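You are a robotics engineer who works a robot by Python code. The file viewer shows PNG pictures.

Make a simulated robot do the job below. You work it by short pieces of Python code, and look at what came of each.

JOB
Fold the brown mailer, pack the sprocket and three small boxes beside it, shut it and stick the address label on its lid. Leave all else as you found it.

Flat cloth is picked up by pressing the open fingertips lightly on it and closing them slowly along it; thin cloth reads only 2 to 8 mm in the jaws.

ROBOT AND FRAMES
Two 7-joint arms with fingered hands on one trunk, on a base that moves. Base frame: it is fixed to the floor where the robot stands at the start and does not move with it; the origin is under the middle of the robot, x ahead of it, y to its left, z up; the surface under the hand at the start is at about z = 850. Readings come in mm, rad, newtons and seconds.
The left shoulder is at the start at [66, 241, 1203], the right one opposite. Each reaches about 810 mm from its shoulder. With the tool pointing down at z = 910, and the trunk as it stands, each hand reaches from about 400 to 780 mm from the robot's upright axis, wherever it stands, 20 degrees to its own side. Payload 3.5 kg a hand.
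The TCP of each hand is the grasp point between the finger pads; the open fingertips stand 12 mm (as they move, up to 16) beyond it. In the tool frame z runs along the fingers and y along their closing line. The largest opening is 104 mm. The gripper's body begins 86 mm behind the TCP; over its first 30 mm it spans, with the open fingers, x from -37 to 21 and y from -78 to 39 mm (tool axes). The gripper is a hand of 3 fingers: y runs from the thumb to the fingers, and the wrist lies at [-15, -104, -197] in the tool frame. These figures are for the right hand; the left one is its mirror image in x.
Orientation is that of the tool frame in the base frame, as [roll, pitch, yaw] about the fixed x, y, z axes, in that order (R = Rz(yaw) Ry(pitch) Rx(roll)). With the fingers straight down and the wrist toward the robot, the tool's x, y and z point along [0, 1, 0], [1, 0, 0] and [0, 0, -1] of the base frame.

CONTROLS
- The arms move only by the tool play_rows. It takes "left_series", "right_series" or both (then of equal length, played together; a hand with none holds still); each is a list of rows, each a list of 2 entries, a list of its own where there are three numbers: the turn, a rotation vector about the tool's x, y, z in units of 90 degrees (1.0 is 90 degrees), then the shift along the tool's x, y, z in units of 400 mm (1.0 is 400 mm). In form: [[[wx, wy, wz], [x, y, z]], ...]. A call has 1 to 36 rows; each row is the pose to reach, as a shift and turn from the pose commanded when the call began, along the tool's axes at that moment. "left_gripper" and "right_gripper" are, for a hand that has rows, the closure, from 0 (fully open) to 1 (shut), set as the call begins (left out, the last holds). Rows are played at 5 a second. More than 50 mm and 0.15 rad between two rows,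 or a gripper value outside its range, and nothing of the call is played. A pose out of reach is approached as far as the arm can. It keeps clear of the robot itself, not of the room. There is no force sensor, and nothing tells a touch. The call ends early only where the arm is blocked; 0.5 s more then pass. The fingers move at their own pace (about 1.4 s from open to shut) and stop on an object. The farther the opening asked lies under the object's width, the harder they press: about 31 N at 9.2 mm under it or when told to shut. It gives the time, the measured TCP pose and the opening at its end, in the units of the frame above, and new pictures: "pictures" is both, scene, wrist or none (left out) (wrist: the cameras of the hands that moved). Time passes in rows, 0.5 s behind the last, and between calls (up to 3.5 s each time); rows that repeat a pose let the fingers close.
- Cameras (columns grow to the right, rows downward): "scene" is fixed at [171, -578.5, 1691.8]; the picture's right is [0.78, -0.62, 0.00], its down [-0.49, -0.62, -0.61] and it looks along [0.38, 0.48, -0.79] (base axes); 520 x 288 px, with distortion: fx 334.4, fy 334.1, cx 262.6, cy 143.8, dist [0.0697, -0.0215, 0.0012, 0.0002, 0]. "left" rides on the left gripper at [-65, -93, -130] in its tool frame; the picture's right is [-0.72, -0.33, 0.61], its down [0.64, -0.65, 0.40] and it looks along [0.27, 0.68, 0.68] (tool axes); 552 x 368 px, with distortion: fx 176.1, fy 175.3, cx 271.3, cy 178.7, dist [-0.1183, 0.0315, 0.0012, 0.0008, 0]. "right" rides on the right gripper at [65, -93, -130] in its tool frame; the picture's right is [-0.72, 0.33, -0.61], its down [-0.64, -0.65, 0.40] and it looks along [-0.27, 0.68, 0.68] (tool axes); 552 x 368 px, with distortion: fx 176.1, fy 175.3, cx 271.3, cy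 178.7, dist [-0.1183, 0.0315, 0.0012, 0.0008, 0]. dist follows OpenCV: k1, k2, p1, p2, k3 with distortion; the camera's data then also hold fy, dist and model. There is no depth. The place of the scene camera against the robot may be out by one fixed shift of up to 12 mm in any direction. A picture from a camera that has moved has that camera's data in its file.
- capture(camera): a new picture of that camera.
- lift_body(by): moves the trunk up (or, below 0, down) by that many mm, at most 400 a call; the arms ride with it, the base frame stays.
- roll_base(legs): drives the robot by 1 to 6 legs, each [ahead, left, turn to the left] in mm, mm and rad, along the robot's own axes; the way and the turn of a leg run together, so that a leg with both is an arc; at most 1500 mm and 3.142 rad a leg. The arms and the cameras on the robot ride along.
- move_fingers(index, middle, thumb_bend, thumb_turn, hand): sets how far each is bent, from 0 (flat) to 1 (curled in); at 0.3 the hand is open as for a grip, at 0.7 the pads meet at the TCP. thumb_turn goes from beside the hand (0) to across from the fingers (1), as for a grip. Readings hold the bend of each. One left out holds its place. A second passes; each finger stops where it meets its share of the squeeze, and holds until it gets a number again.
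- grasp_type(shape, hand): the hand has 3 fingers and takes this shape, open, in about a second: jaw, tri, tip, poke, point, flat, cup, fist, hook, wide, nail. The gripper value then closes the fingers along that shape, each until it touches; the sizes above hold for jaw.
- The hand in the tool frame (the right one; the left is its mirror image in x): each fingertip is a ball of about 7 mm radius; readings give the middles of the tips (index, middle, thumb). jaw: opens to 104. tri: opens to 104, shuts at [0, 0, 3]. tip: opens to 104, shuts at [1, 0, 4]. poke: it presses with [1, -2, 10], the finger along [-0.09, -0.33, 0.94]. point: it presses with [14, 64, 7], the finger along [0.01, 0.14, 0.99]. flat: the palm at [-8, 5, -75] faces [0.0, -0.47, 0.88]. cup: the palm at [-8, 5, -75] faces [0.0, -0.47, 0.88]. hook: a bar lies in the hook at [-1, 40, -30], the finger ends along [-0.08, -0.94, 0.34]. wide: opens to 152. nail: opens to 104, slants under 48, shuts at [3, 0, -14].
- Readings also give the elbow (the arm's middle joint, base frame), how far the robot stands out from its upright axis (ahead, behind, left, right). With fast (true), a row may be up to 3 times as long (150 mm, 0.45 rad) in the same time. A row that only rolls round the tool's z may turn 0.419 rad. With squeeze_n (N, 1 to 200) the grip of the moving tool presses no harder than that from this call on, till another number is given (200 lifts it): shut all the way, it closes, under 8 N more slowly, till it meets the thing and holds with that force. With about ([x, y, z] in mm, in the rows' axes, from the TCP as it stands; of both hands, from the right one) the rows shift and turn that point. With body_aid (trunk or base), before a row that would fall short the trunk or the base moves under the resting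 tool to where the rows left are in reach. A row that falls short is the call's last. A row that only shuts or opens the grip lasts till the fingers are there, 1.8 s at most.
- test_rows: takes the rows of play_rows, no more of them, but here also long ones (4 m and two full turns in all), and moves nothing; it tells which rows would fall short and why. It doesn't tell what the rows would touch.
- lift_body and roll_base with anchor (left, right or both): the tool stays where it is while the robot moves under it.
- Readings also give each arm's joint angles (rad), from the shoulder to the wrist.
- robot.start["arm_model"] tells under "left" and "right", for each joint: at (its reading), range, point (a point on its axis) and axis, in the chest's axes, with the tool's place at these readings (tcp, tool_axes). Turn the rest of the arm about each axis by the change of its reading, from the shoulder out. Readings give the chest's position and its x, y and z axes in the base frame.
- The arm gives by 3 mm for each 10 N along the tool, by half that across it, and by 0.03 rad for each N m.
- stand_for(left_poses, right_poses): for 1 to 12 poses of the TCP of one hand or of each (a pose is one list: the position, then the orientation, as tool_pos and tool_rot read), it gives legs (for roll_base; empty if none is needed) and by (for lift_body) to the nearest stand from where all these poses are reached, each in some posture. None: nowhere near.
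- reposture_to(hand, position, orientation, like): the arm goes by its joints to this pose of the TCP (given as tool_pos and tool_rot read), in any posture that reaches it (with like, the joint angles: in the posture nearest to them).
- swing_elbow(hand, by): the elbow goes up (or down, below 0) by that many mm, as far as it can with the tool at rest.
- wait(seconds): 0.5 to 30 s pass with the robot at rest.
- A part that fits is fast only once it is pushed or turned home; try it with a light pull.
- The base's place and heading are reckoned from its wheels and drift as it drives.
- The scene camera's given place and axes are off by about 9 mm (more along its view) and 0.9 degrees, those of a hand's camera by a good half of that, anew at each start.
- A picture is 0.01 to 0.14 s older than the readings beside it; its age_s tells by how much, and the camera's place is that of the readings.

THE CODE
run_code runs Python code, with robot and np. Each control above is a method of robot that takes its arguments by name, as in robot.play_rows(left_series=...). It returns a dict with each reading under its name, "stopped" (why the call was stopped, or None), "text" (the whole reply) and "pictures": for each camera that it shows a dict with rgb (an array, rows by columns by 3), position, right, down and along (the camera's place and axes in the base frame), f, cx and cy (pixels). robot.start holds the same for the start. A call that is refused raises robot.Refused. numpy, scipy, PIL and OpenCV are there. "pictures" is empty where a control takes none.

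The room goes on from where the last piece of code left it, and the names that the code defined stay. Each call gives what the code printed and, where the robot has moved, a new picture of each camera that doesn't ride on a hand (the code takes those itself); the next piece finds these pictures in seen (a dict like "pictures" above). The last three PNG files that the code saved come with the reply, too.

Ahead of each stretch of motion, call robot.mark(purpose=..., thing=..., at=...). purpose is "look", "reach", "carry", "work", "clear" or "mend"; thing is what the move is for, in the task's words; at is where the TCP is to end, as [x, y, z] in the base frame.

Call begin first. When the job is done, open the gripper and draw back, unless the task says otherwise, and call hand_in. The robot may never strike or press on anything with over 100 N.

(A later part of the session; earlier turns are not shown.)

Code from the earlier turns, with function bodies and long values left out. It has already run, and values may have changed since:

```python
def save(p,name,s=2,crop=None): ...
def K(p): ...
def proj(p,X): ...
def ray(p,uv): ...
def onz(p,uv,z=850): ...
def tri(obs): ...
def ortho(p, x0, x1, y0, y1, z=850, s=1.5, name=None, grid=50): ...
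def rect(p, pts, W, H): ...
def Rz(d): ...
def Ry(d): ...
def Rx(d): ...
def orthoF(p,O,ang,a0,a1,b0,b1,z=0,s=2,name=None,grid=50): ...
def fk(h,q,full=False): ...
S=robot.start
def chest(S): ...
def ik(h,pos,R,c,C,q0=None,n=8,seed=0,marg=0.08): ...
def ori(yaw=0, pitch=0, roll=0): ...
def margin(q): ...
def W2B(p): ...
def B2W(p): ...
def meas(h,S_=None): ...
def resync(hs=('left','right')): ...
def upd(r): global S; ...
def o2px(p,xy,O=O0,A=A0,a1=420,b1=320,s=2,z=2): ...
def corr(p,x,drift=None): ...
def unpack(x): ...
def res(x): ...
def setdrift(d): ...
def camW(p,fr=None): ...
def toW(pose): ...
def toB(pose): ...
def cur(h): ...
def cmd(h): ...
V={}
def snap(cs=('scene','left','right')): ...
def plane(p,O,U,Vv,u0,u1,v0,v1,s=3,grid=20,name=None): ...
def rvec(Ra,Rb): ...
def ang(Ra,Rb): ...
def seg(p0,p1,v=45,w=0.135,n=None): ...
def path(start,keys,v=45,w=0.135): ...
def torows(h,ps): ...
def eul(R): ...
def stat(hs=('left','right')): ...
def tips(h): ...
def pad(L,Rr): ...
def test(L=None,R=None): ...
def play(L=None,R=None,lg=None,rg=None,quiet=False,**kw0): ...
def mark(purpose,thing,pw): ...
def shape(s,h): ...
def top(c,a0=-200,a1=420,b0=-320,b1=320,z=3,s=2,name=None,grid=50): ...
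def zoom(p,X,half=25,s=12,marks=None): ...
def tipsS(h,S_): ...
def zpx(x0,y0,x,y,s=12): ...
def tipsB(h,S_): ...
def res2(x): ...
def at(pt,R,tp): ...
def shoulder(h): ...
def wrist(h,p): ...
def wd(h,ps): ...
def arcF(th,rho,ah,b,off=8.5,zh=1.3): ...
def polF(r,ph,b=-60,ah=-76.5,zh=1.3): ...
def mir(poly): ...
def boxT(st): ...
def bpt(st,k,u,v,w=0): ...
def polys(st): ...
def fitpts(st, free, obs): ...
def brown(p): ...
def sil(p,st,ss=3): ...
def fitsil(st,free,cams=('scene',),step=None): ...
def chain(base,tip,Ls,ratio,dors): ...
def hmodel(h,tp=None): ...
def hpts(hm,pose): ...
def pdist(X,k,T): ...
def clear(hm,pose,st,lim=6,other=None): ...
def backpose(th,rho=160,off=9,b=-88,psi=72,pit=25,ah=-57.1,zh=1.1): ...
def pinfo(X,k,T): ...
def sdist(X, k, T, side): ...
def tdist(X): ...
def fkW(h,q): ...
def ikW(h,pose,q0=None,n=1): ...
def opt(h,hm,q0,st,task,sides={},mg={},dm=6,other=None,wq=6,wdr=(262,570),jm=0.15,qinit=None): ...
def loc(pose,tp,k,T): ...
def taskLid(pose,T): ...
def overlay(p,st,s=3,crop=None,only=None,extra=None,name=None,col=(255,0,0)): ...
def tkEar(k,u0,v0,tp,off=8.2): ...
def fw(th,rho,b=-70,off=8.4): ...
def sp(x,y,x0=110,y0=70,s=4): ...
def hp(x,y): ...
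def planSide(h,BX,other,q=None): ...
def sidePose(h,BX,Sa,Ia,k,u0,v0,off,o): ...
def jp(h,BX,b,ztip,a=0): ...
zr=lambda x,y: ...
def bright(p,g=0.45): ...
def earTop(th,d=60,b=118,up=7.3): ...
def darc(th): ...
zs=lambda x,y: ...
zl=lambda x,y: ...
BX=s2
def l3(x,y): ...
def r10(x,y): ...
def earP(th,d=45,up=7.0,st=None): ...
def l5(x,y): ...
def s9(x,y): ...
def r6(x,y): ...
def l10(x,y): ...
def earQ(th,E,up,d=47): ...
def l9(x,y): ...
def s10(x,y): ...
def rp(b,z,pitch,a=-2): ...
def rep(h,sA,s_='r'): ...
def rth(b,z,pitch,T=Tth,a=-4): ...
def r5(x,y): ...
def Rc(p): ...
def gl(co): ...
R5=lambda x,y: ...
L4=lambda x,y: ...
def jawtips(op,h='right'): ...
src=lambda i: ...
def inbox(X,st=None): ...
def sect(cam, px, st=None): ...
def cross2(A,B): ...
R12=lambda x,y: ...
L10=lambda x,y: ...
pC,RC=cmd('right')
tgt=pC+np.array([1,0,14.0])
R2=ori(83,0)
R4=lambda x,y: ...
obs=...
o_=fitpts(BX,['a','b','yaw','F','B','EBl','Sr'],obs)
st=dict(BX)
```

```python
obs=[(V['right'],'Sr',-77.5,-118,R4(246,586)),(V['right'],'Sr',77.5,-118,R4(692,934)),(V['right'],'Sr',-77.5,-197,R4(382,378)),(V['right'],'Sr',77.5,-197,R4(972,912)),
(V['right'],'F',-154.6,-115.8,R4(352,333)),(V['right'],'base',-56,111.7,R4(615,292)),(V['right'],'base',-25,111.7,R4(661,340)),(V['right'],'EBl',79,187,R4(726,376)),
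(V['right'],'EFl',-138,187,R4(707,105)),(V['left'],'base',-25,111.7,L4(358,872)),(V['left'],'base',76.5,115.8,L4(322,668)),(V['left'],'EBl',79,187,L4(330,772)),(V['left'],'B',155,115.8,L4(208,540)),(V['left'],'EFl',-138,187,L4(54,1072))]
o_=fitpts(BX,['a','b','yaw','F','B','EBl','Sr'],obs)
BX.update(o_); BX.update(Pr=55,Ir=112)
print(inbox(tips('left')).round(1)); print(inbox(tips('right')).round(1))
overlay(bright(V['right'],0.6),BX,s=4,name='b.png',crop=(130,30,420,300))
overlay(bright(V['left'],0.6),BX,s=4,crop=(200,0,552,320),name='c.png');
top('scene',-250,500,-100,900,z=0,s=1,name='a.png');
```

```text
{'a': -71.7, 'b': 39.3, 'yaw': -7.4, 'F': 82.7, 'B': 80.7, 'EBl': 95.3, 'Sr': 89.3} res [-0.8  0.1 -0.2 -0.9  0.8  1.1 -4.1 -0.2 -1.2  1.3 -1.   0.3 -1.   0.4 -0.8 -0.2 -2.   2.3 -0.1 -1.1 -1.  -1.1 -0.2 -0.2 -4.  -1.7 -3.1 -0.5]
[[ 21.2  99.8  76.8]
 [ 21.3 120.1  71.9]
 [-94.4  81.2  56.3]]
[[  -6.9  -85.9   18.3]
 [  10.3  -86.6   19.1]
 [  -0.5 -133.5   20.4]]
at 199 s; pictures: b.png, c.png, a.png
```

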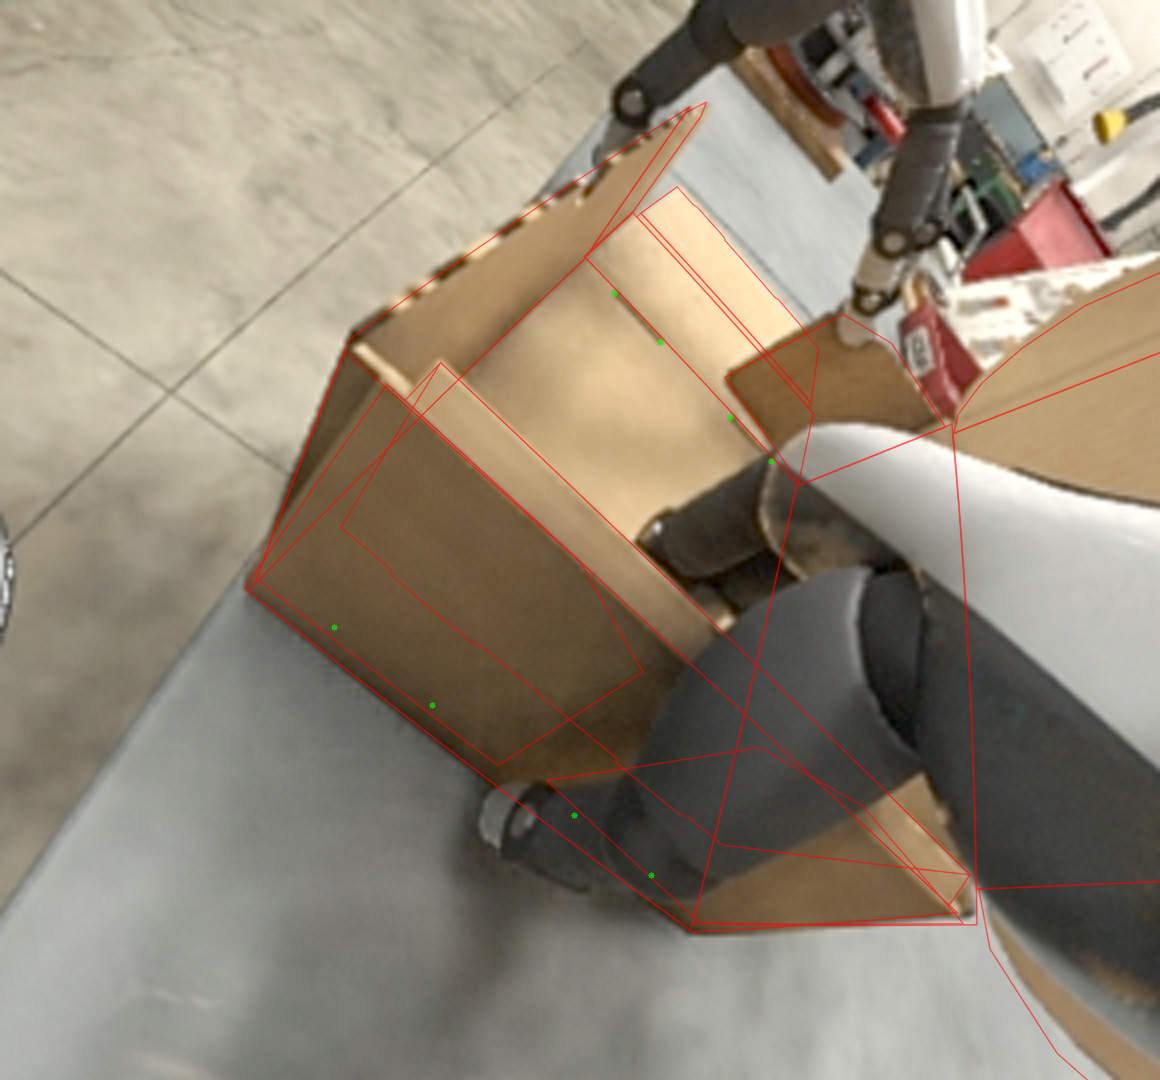

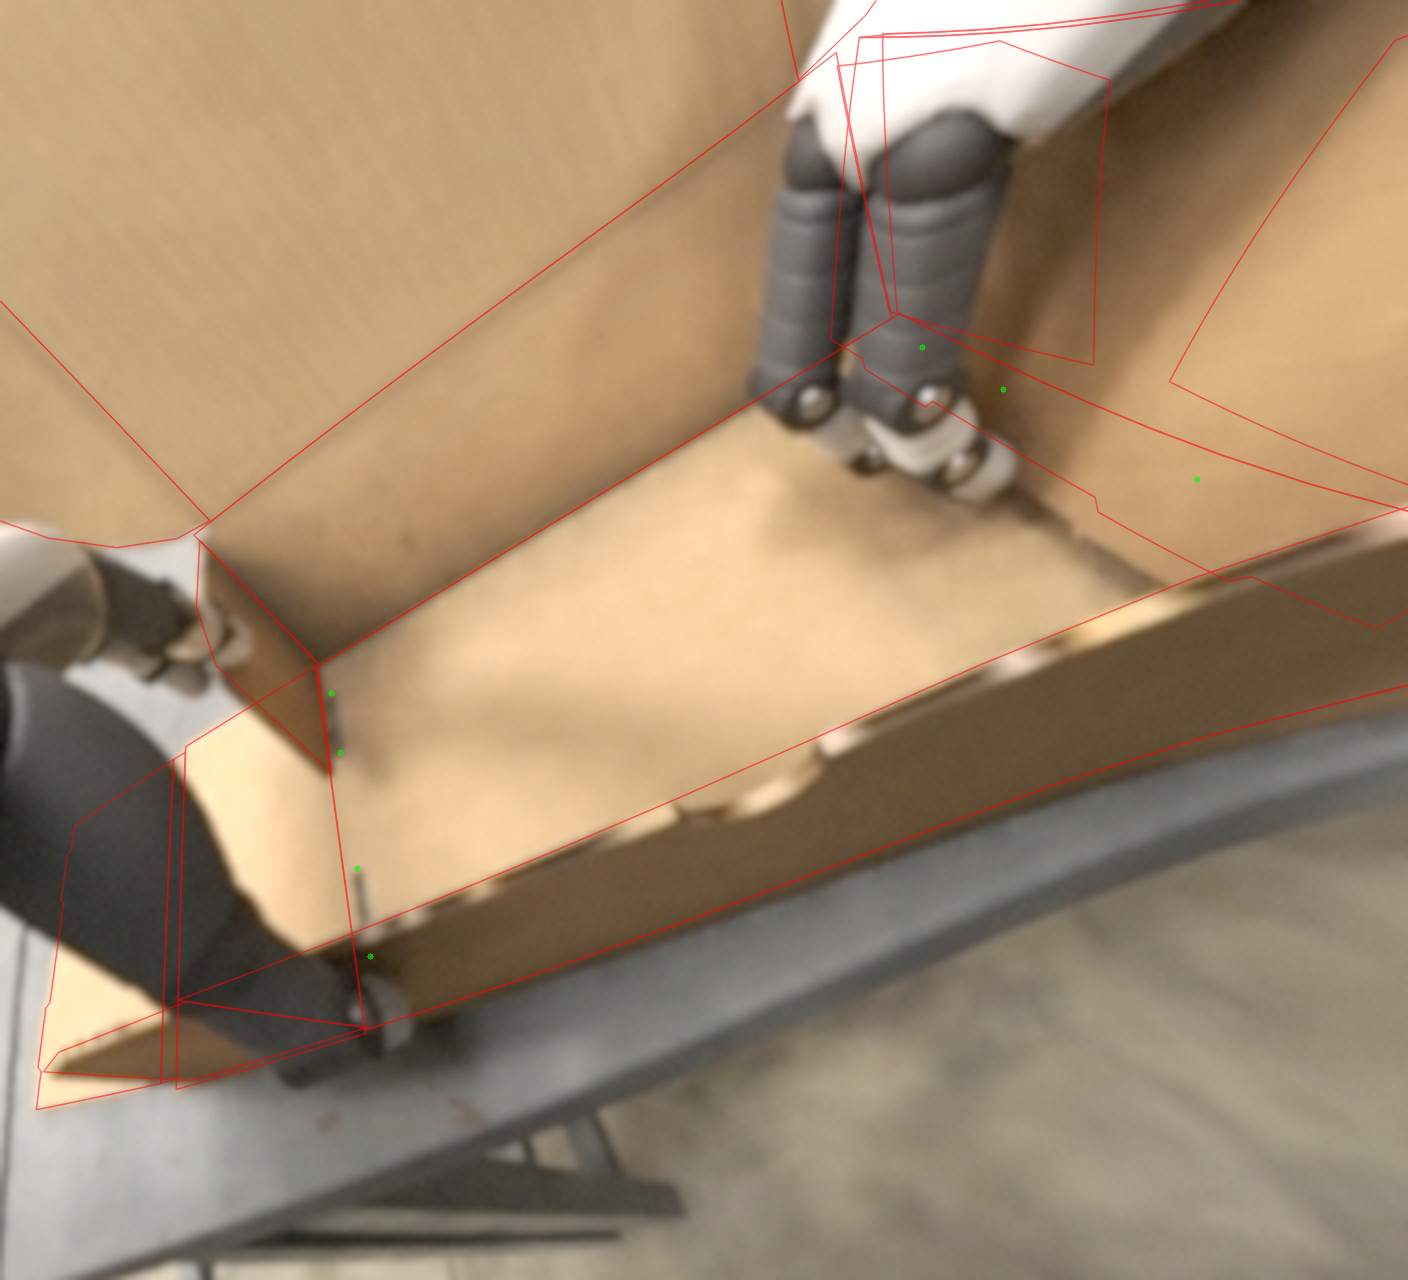

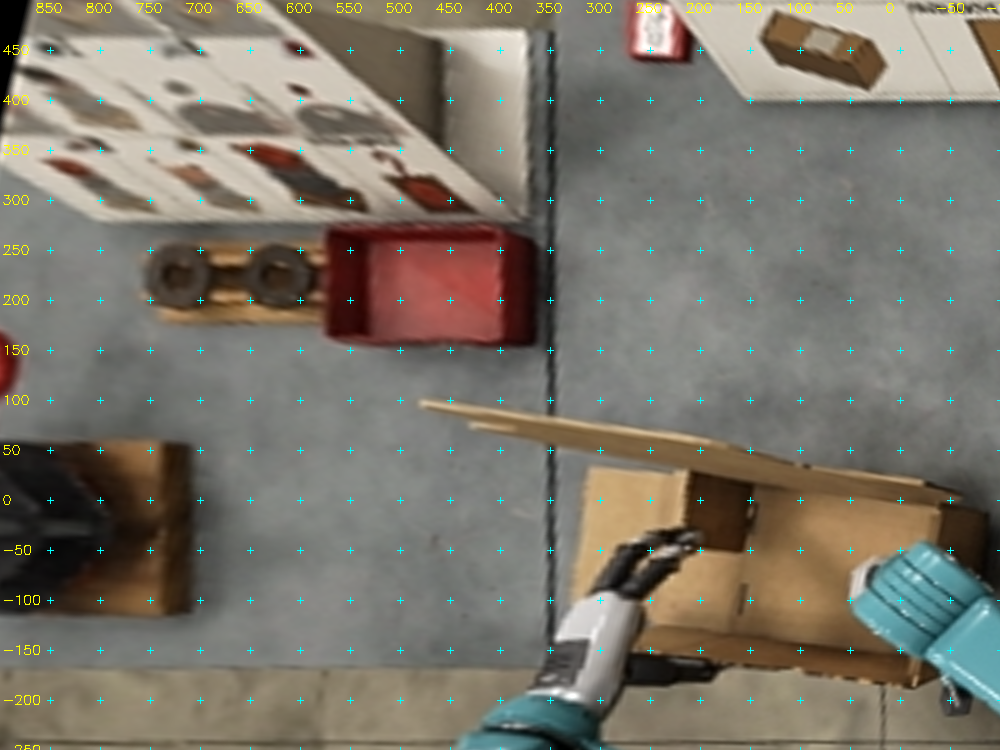

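```python
BX['B']=81.2; Rb=Rz(BX['yaw'])
mark('mend','mailer: hold front and back walls upright',cur('left')[0])
upd(robot.move_fingers(thumb_bend=0.08,hand='left')); print(S['left_fingertips'])
TL=np.array(S['left_fingertips']); RL=ori(7,6,0)
pt,s=earP(BX['B'],d=42,up=11); psL=at(pt-np.array([3,0,3]),RL,TL[1])
pL,R0=cmd('left')
Lp=path(cmd('left'),[(pL+[1,0,16],RL),(psL[0]+[-3,0,4],RL),psL],v=12)
pR=bpt(BX,'base',1,-114.5); pR[2]=19.5; tR=(pR-np.array([-1,-3,-5.5]),Rb@ori(90,1.6))
print(np.round(psL[0],1),np.round(tR[0],1),np.round(cmd('right')[0],1))
mark('mend','mailer: hold front and back walls upright',psL[0])
play(L=Lp,R=path(cmd('right'),[tR],v=2),rg=0.85)
snap(); print(inbox(tips('left')).round(1)); print(inbox(tips('right')).round(1))
overlay(bright(V['left'],0.7),BX,s=10,crop=(200,100,320,220),name='a.png',extra=tips('left')); overlay(bright(V['right'],0.6),BX,s=4,crop=(130,30,420,300),name='b.png',extra=tips('left'));
```

```text
[[-8.7, 71.8, -4.4], [11.0, 76.4, 0.9], [6.3, -73.0, -4.4]]
[-88.7 123.9  79.5] [-84.5 -71.4  25. ] [-86.5 -64.9  29. ]
left at [-85.5 125.   82.3] [ 7.   6.5 -0.6] dev [3.1 1.1 2.8] 0.8deg open 130.7 q [ 1.8   0.57 -2.    2.18  0.67 -1.43  1.95]
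   tips [[-14.2, 125.2, 94.9], [-11.5, 145.3, 90.0], [-159.2, 122.9, 78.7]] tool [[-8.7, 71.8, -4.4], [11.0, 76.4, 0.9], [7.0, -73.3, -4.8]]
right at [-85.1 -74.7  18.2] [82.8 -0.3 -0.1] dev [-0.6 -3.4 -6.8] 1.9deg open 13.8 q [ 0.93  0.5  -0.89  1.61  1.29 -1.27 -0.67]
   tips [[-90.0, -63.3, 14.0], [-72.2, -64.4, 16.6], [-87.1, -83.1, 17.4]] tool [[6.3, 10.8, 4.1], [-11.5, 11.9, 1.6], [1.0, -8.6, 0.8]]
[[ 46.   92.5  94.9]
 [ 46.1 112.9  90. ]
 [-97.6  71.7  78.7]]
[[  -4.9 -104.1   14. ]
 [  12.9 -102.9   16.6]
 [   0.5 -123.4   17.4]]
at 202 s; pictures: scene, a.png, b.png
```

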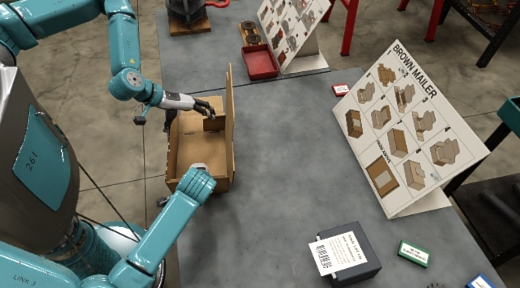

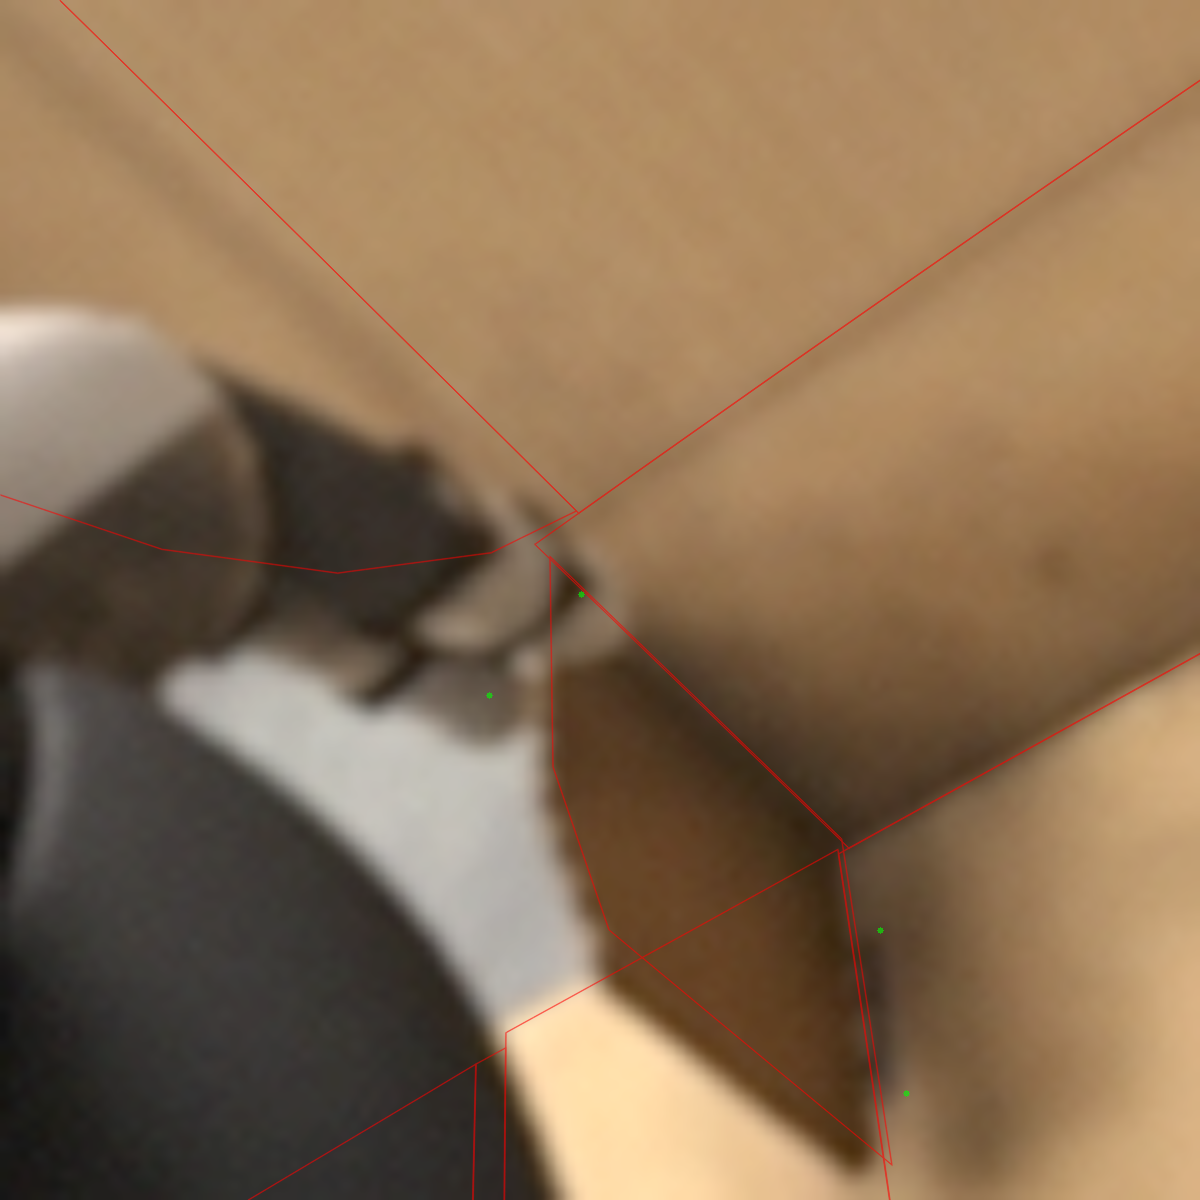

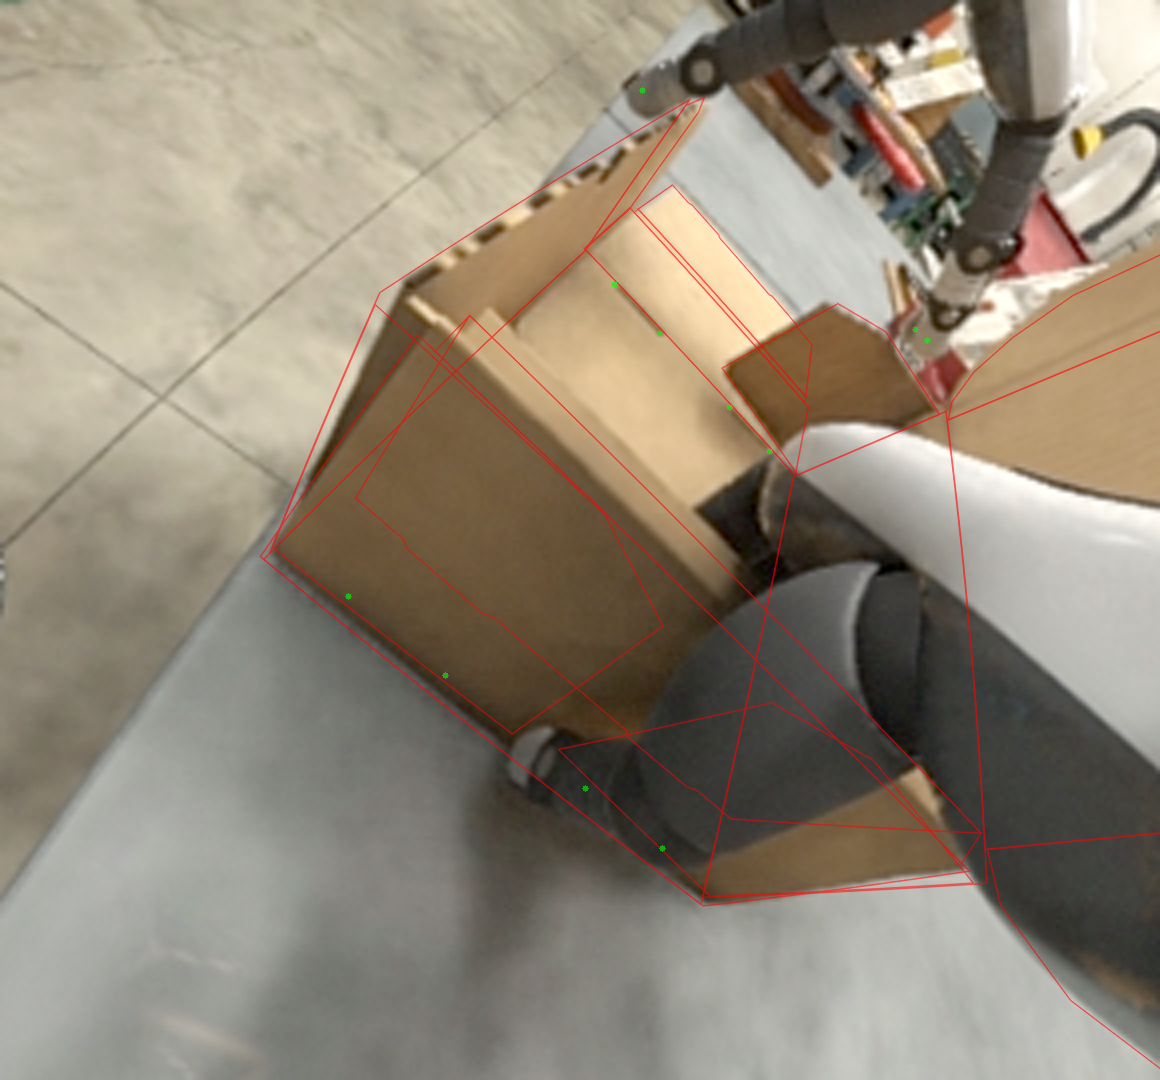

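```python
LL=lambda x,y:(200+x/10,100+y/10)
obs=[(V['right'],'Sr',-77.5,-118,R4(272,550)),(V['right'],'Sr',77.5,-118,R4(706,900)),(V['right'],'Sr',-77.5,-197,R4(432,325)),
(V['right'],'F',-154.6,-115.8,R4(405,286)),(V['right'],'EBl',79,187,R4(726,366)),(V['right'],'EBl',138,187,R4(830,304)),
(V['left'],'base',76.5,115.8,LL(838,850)),(V['left'],'EBl',79,187,LL(866,1172)),(V['left'],'EBl',138,187,LL(597,975))]
o_=fitpts(BX,['a','b','yaw','F','B','EBl','Sr'],obs)
BX.update(o_); Rb=Rz(BX['yaw'])
print(inbox(tips('left')).round(1), inbox(earQ(BX['B'],BX['EBl'],3,d=42)).round(1))
off=np.array([-3,-0.8,0]); E0=BX['EBl']
keys=[at(earQ(th_,E_,up_,d=42)+off,RL,TL[1]) for th_,E_,up_ in ((BX['B'],E0,3),(85,E0,1),(88,E0,0),(90,E0,-1.5),(90,E0,-4))]
print(np.round([k_[0] for k_ in keys],1),cmd('left')[0])
```

```text
{'a': -69.4, 'b': 42.4, 'yaw': -7.9, 'F': 83.6, 'B': 84.4, 'EBl': 93.2, 'Sr': 89.4} res [-0.  -1.  -0.3 -0.8  0.2  0.3 -0.8  1.  -1.7  0.8 -0.5 -1.  -0.9 -1.3  0.1 -0.  -0.9 -1. ]
[[  43.3   89.6   94.9]
 [  43.2  109.9   90. ]
 [-100.    67.4   78.7]] [ 41.8 113.2  79.8]
[[-89.6 127.7  72.7]
 [-90.4 127.9  70.3]
 [-94.3 128.4  67.4]
 [-96.8 128.7  64.5]
 [-96.8 128.7  62. ]] [-88.69645101 123.85371643  79.51455368]
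at 202 s; pictures: none, as the robot has not moved
```

```python
off=np.array([-3,-2.0,0])
keys=[at(earQ(th_,E_,up_,d=42)+off,RL,TL[1]) for th_,E_,up_ in ((82.5,E0,4),(84.5,E0,1.5),(87.5,E0,0),(90,E0,-1.5),(90,E0,-4))]
mark('mend','mailer: hold front and back walls upright',keys[-1][0])
play(L=keys)
snap(); print(inbox(tips('left')).round(1)); st=dict(BX); st['B']=90
overlay(bright(V['left'],0.7),st,s=6,crop=(190,100,400,300),name='a.png',extra=tips('left')); overlay(bright(V['right'],0.6),st,s=4,crop=(130,30,420,300),name='b.png',extra=tips('left'));
```

```text
left at [-95.  127.1  63.9] [ 7.   6.5 -0.6] dev [ 1.8 -0.5  1.9] 0.8deg open 131.4 q [ 1.75  0.58 -2.02  2.2   0.6  -1.44  1.98]
   tips [[-23.6, 127.2, 76.5], [-20.9, 147.4, 71.6], [-168.7, 125.0, 60.3]] tool [[-8.7, 71.8, -4.4], [11.0, 76.4, 0.9], [7.0, -73.3, -4.8]]
[[  33.7   90.3   76.5]
 [  33.6  110.6   71.6]
 [-109.7   68.2   60.3]]
at 203 s; pictures: scene, a.png, b.png
```

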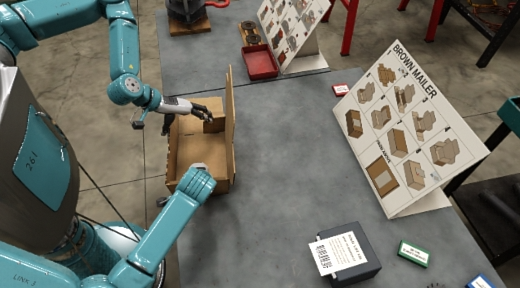

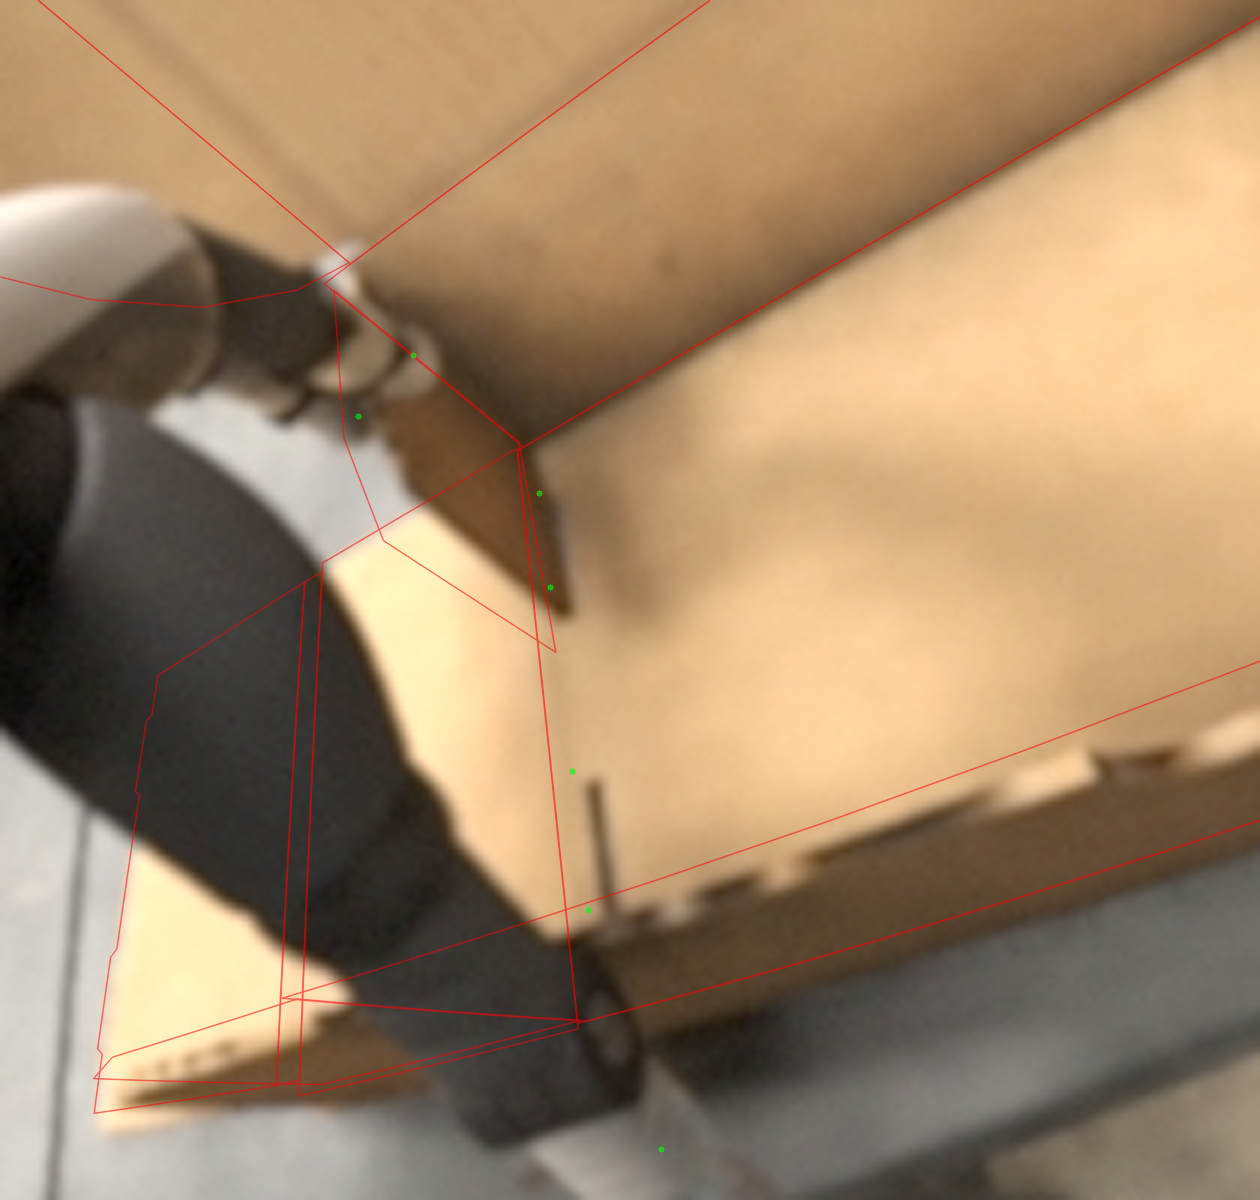

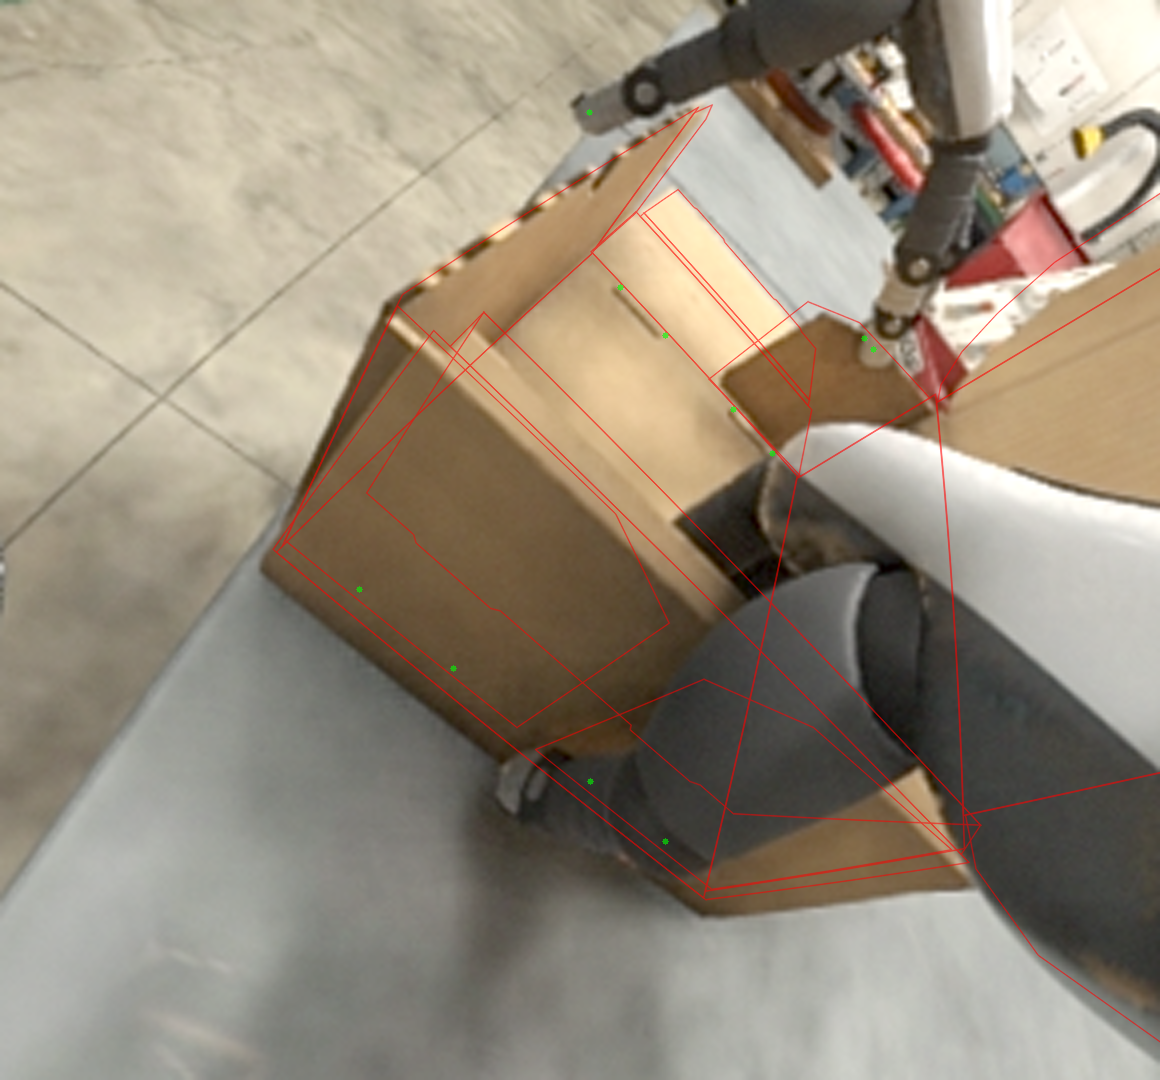

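```python
L6=lambda x,y:(190+x/6,100+y/6)
obs=[(V['right'],'Sr',-77.5,-118,R4(262,565)),(V['right'],'Sr',77.5,-118,R4(704,914)),(V['right'],'Sr',-77.5,-197,R4(412,342)),
(V['right'],'F',-154.6,-115.8,R4(386,304)),(V['right'],'EBl',79,187,R4(722,378)),(V['right'],'EBl',138,187,R4(820,316)),(V['right'],'base',-56,111.7,R4(615,289)),(V['right'],'base',-25,111.7,R4(659,335)),(V['right'],'B',155,115.8,R4(945,410)),
(V['left'],'base',76.5,115.8,L6(528,452)),(V['left'],'EBl',79,187,L6(570,614)),(V['left'],'EBl',138,187,L6(412,492)),(V['left'],'base',-25,111.7,L6(594,780)),(V['left'],'B',155,115.8,L6(342,268)),(V['left'],'EFl',-138,187,L6(120,1100)),(V['left'],'Il',-70.5,280.3,L6(102,1134))]
o_=fitpts(BX,['a','b','yaw','F','B','EBl','Sr'],obs)
BX.update(o_); BX.update(Pr=63,Ir=116); Rb=Rz(BX['yaw'])
print(inbox(tips('left')).round(1),inbox(tips('right')).round(1),S['right_fingertips'],S['right_opening'])
def bp(a,b,z,st=None):
    p_=bpt(st or BX,'base',a,b); p_[2]=z; return p_
hLm=hmodel('left',jawtips(42,'left')); hLc=hmodel('left',jawtips(3,'left')); oth=(hmodel('right'),cur('right'))
st=dict(BX); st['EBl']=93
for o3 in ((-90,0,-15),(-90,0,15),(-90,5,22),(-85,5,20)):
    pz=(bpt(st,'EBl',76.5+46,115.5+48),Rb@ori(*o3))
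    print(o3,pz[0].round(1),inbox(wrist('left',pz)).round(),clear(hLm,pz,st,lim=15,other=oth),wd('left',[pz]),np.round(ikW('left',pz,n=8)[1],2))
```

```text
{'a': -71.1, 'b': 38.0, 'yaw': -7.1, 'F': 83.3, 'B': 84.6, 'EBl': 99.4, 'Sr': 89.1} res [-0.9 -0.3 -0.4 -1.1  0.9  1.1 -1.   0.5 -2.8  0.   0.6 -2.1 -1.3 -0.5 -0.9 -0.  -1.5 -1.6  0.5 -1.1  1.5  1.3 -1.5 -2.2 -0.3 -1.1 -1.4 -1.  -2.4 -1.  -0.3
 -1.2]
[[  36.1   94.4   76.5]
 [  36.3  114.7   71.6]
 [-107.6   74.3   60.3]] [[  -5.9 -100.9   16.1]
 [  10.6 -100.6   14.9]
 [  -0.1 -128.8   16.1]] [[6.0, 12.6, 2.4], [-10.5, 12.9, 3.6], [0.2, -15.3, 2.6]] 14.2
(-90, 0, -15) [-24.3 146.   51.4] [ 99. 217. 238.] {'palm-L': 4, 'palm-Dl': -2, 'flange-Dl': -23, 'link-Dl': -22, 'wrist-Dl': 8} [562] [ 1.77  0.22 -2.5   0.74 -0.06  1.3   1.54]
(-90, 0, 15) [-24.3 146.   51.4] [ -3. 217. 246.] {} [461] [ 2.02  0.52 -2.49  1.51 -0.19  0.48  1.29]
(-90, 5, 22) [-24.3 146.   51.4] [-23. 234. 231.] {} [449] [ 2.01  0.59 -2.51  1.58  0.09  0.4   0.9 ]
(-85, 5, 20) [-24.3 146.   51.4] [-27. 229. 232.] {} [444] [ 2.04  0.56 -2.56  1.61  0.19  0.34  0.91]
at 203 s; pictures: none, as the robot has not moved
```

```python
DL=np.array([3,0,3.0])   # left arm's free offset (measured minus commanded)
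st=dict(BX); st['EBl']=96
Rp=Rb@ori(-93,3,17)
pz=(bpt(st,'EBl',76.5+46,115.5+46),Rp)
pL,R0=cmd('left')
up=(pz[0]-Rp[:,2]*52,Rp)
keys=[(pL+[0,1,36],R0,40),(bp(-10,108,108),Rb@ori(-35,3,6),40),(up[0]-DL,Rp,40),(pz[0]-DL,Rp,20)]
Lp=path(cmd('left'),keys,w=0.14)
print(len(Lp),[clear(hLm,(p_[0]+DL,p_[1]),BX,lim=6,other=oth) for p_ in Lp]); print(wd('left',Lp))
test(L=Lp)
```

```text
19 [{}, {}, {}, {}, {}, {}, {}, {}, {}, {}, {}, {}, {}, {}, {}, {}, {}, {}, {}]
[308, 307, 308, 312, 317, 325, 335, 346, 354, 364, 375, 387, 400, 413, 427, 441, 449, 457, 465]
19 rows: every row is in reach
left fingertips at the last pose, as now bent (base frame): [[435.0, 22.0, 907.0], [449.0, 8.0, 909.0], [529.0, 134.0, 905.0]]
at 203 s; pictures: scene
```

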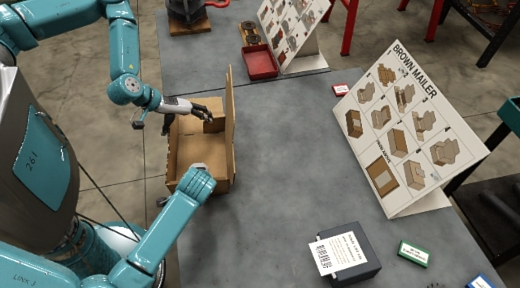

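```python
mark('mend','mailer: right the back wall by its ear',pz[0])
play(L=Lp,lg=0.6)
snap(); print(inbox(tips('left')).round(1))
overlay(bright(V['left'],0.7),BX,s=3,crop=(100,40,552,368),name='a.png',extra=tips('left')); overlay(bright(V['right'],0.6),BX,s=4,crop=(130,30,420,300),name='b.png',extra=tips('left'));
```

```text
left at [-21.3 144.9  54.3] [-99.9   3.2  17.5] dev [4.1 1.4 6.1] 0.6deg open 40.9 q [ 1.58  0.75 -1.77  1.5   2.15 -0.74 -1.44]
   tips [[-29.9, 118.8, 49.5], [-14.5, 115.0, 55.2], [-14.7, 173.3, 49.6]] tool [[-5.2, 26.9, 4.9], [11.6, 28.1, 4.3], [0.1, -29.4, 3.3]]
[[ 30.9  85.3  49.5]
 [ 46.7  83.4  55.2]
 [ 39.2 141.3  49.6]]
at 207 s; pictures: scene, a.png, b.png
```

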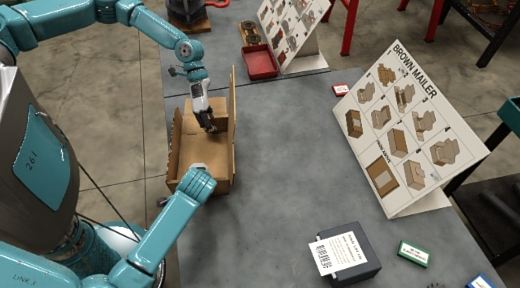

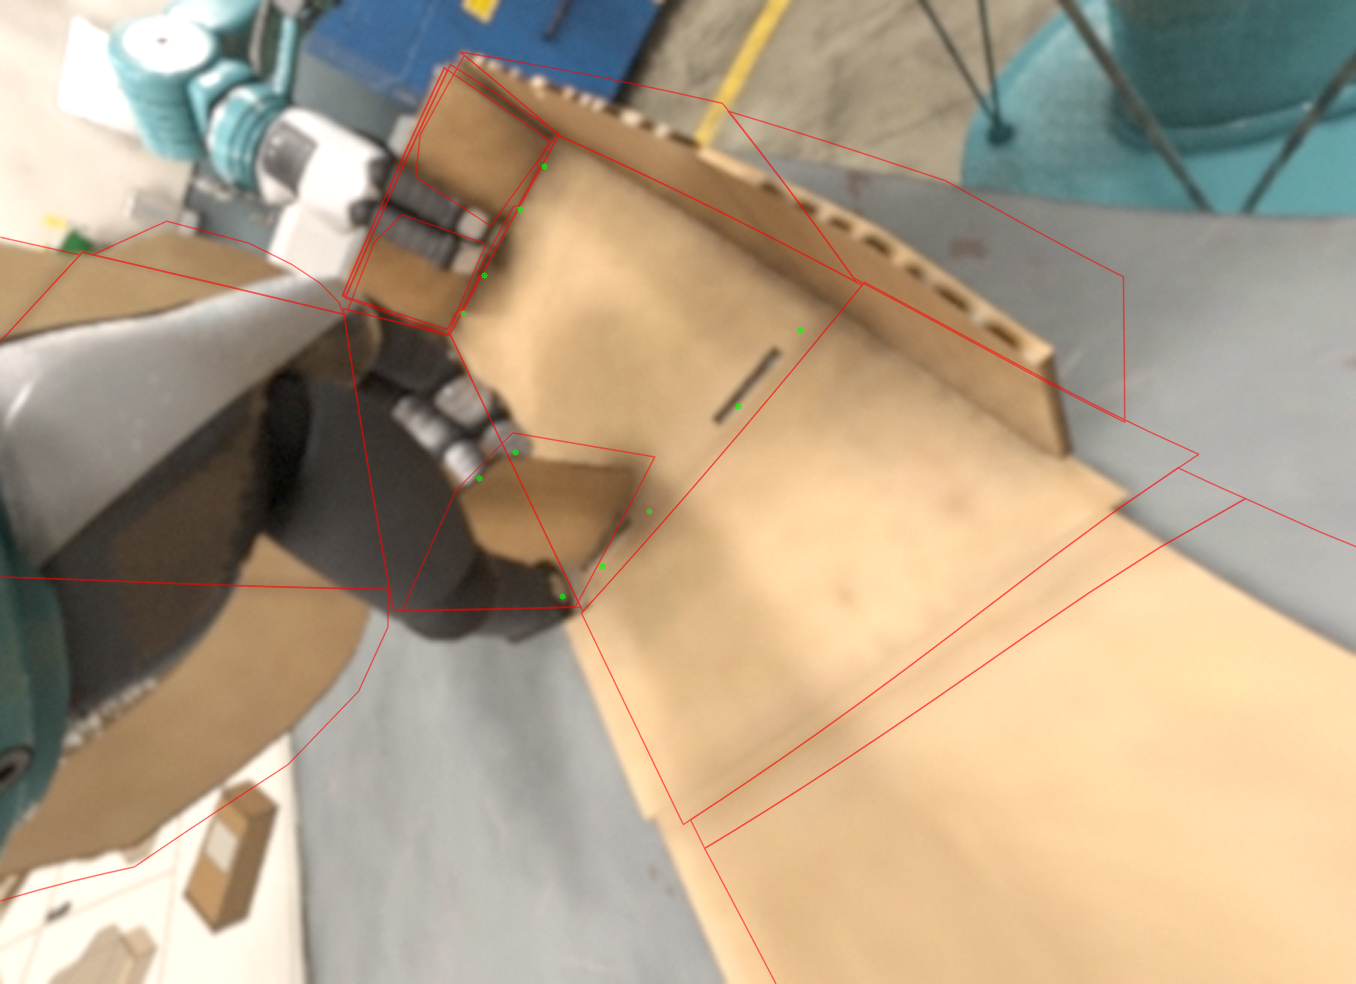

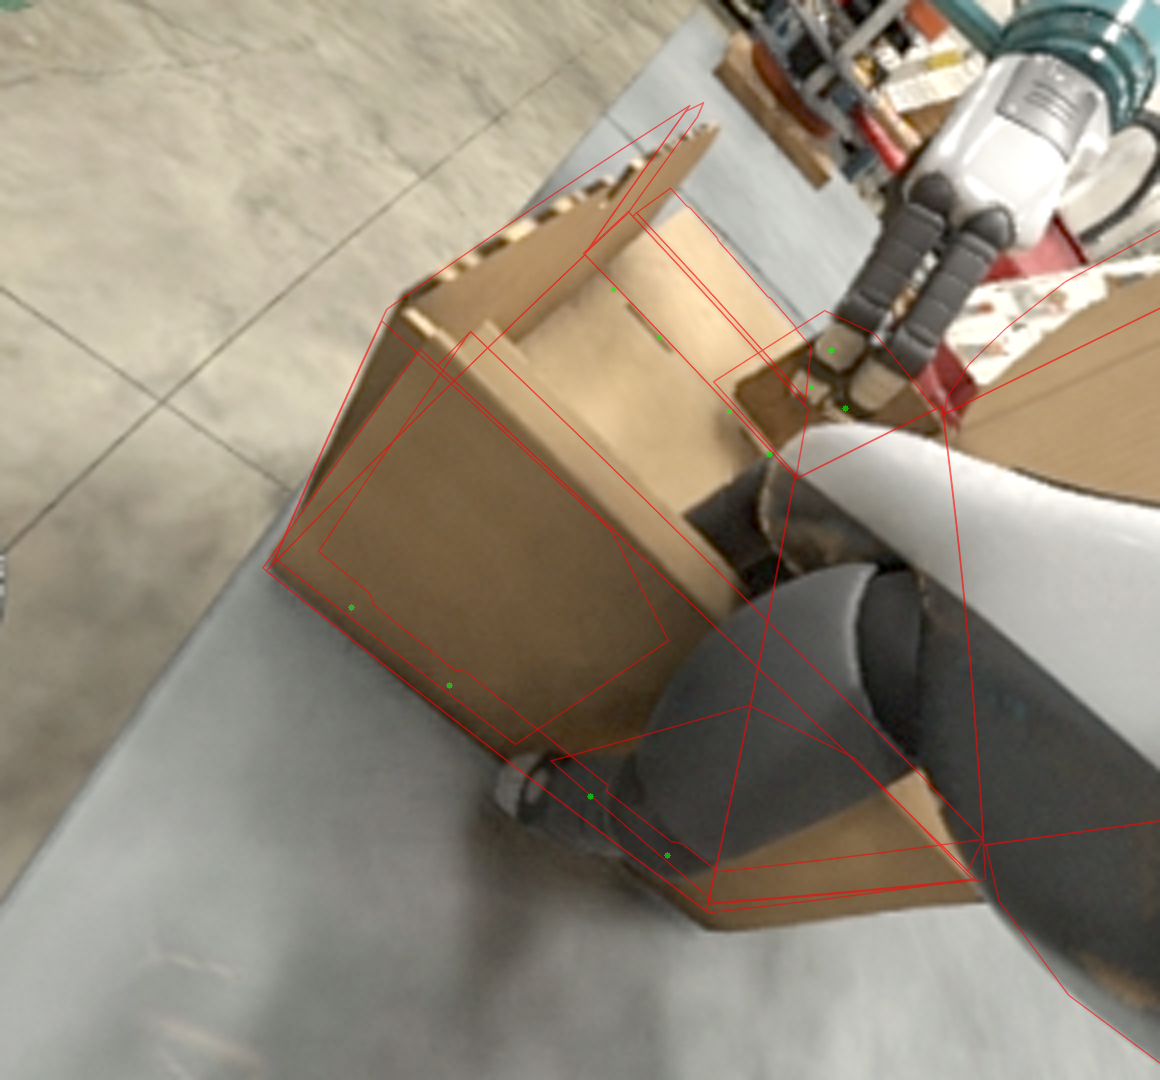

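```python
L3=lambda x,y:(100+x/3,40+y/3)
obs=[(V['right'],'Sr',-77.5,-118,R4(265,560)),(V['right'],'Sr',77.5,-118,R4(710,930)),(V['right'],'Sr',-77.5,-197,R4(430,335)),
(V['right'],'F',-154.6,-115.8,R4(403,298)),(V['right'],'EBl',79,187,R4(733,392)),(V['right'],'base',-56,111.7,R4(629,304)),(V['right'],'base',-25,111.7,R4(673,351)),(V['right'],'EFl',-138,187,R4(718,127)),(V['right'],'B',155,115.8,R4(955,428)),
(V['left'],'base',-25,111.7,L3(716,421)),(V['left'],'base',-56,111.7,L3(778,350)),(V['left'],'EFl',-138,187,L3(1050,350)),(V['left'],'EFl',-79,187,L3(1066,454)),(V['left'],'Sl',-77.5,197,L3(1127,497)),(V['left'],'Sl',77.5,197,L3(648,820)),(V['left'],'EBl',79,187,L3(631,468))]
o_=fitpts(BX,['a','b','yaw','F','B','EBl','Sr'],obs)
BX.update(o_); Rb=Rz(BX['yaw'])
print(inbox(tips('left')).round(1),inbox(tips('right')).round(1),loc(cur('left'),[0,0,3.5],'EBl',boxT(BX)))
overlay(bright(V['left'],0.7),BX,s=3,crop=(100,40,552,368),name='a.png',extra=tips('left'));
```

```text
{'a': -66.8, 'b': 34.7, 'yaw': -9.2, 'F': 83.2, 'B': 82.0, 'EBl': 98.4, 'Sr': 91.9} res [-0.5  1.6 -1.7 -0.3  0.7  1.  -3.7  2.4 -1.1 -0.3 -1.5 -0.1 -1.3  0.2 -1.6  1.6  0.   0.5  0.9  0.6  0.9  0.5 -1.4 -0.2  1.7  3.   1.3  0.2  0.5 -0.2 -0.3
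  0.2]
[[ 23.   88.9  49.5]
 [ 38.8  87.6  55.2]
 [ 29.2 145.2  49.6]] [[  -8.2  -98.3   16.3]
 [   8.3  -97.4   15. ]
 [  -1.4 -126.8   16.4]] [119.17831132 169.51103724  -8.29860481]
at 207 s; pictures: a.png
```

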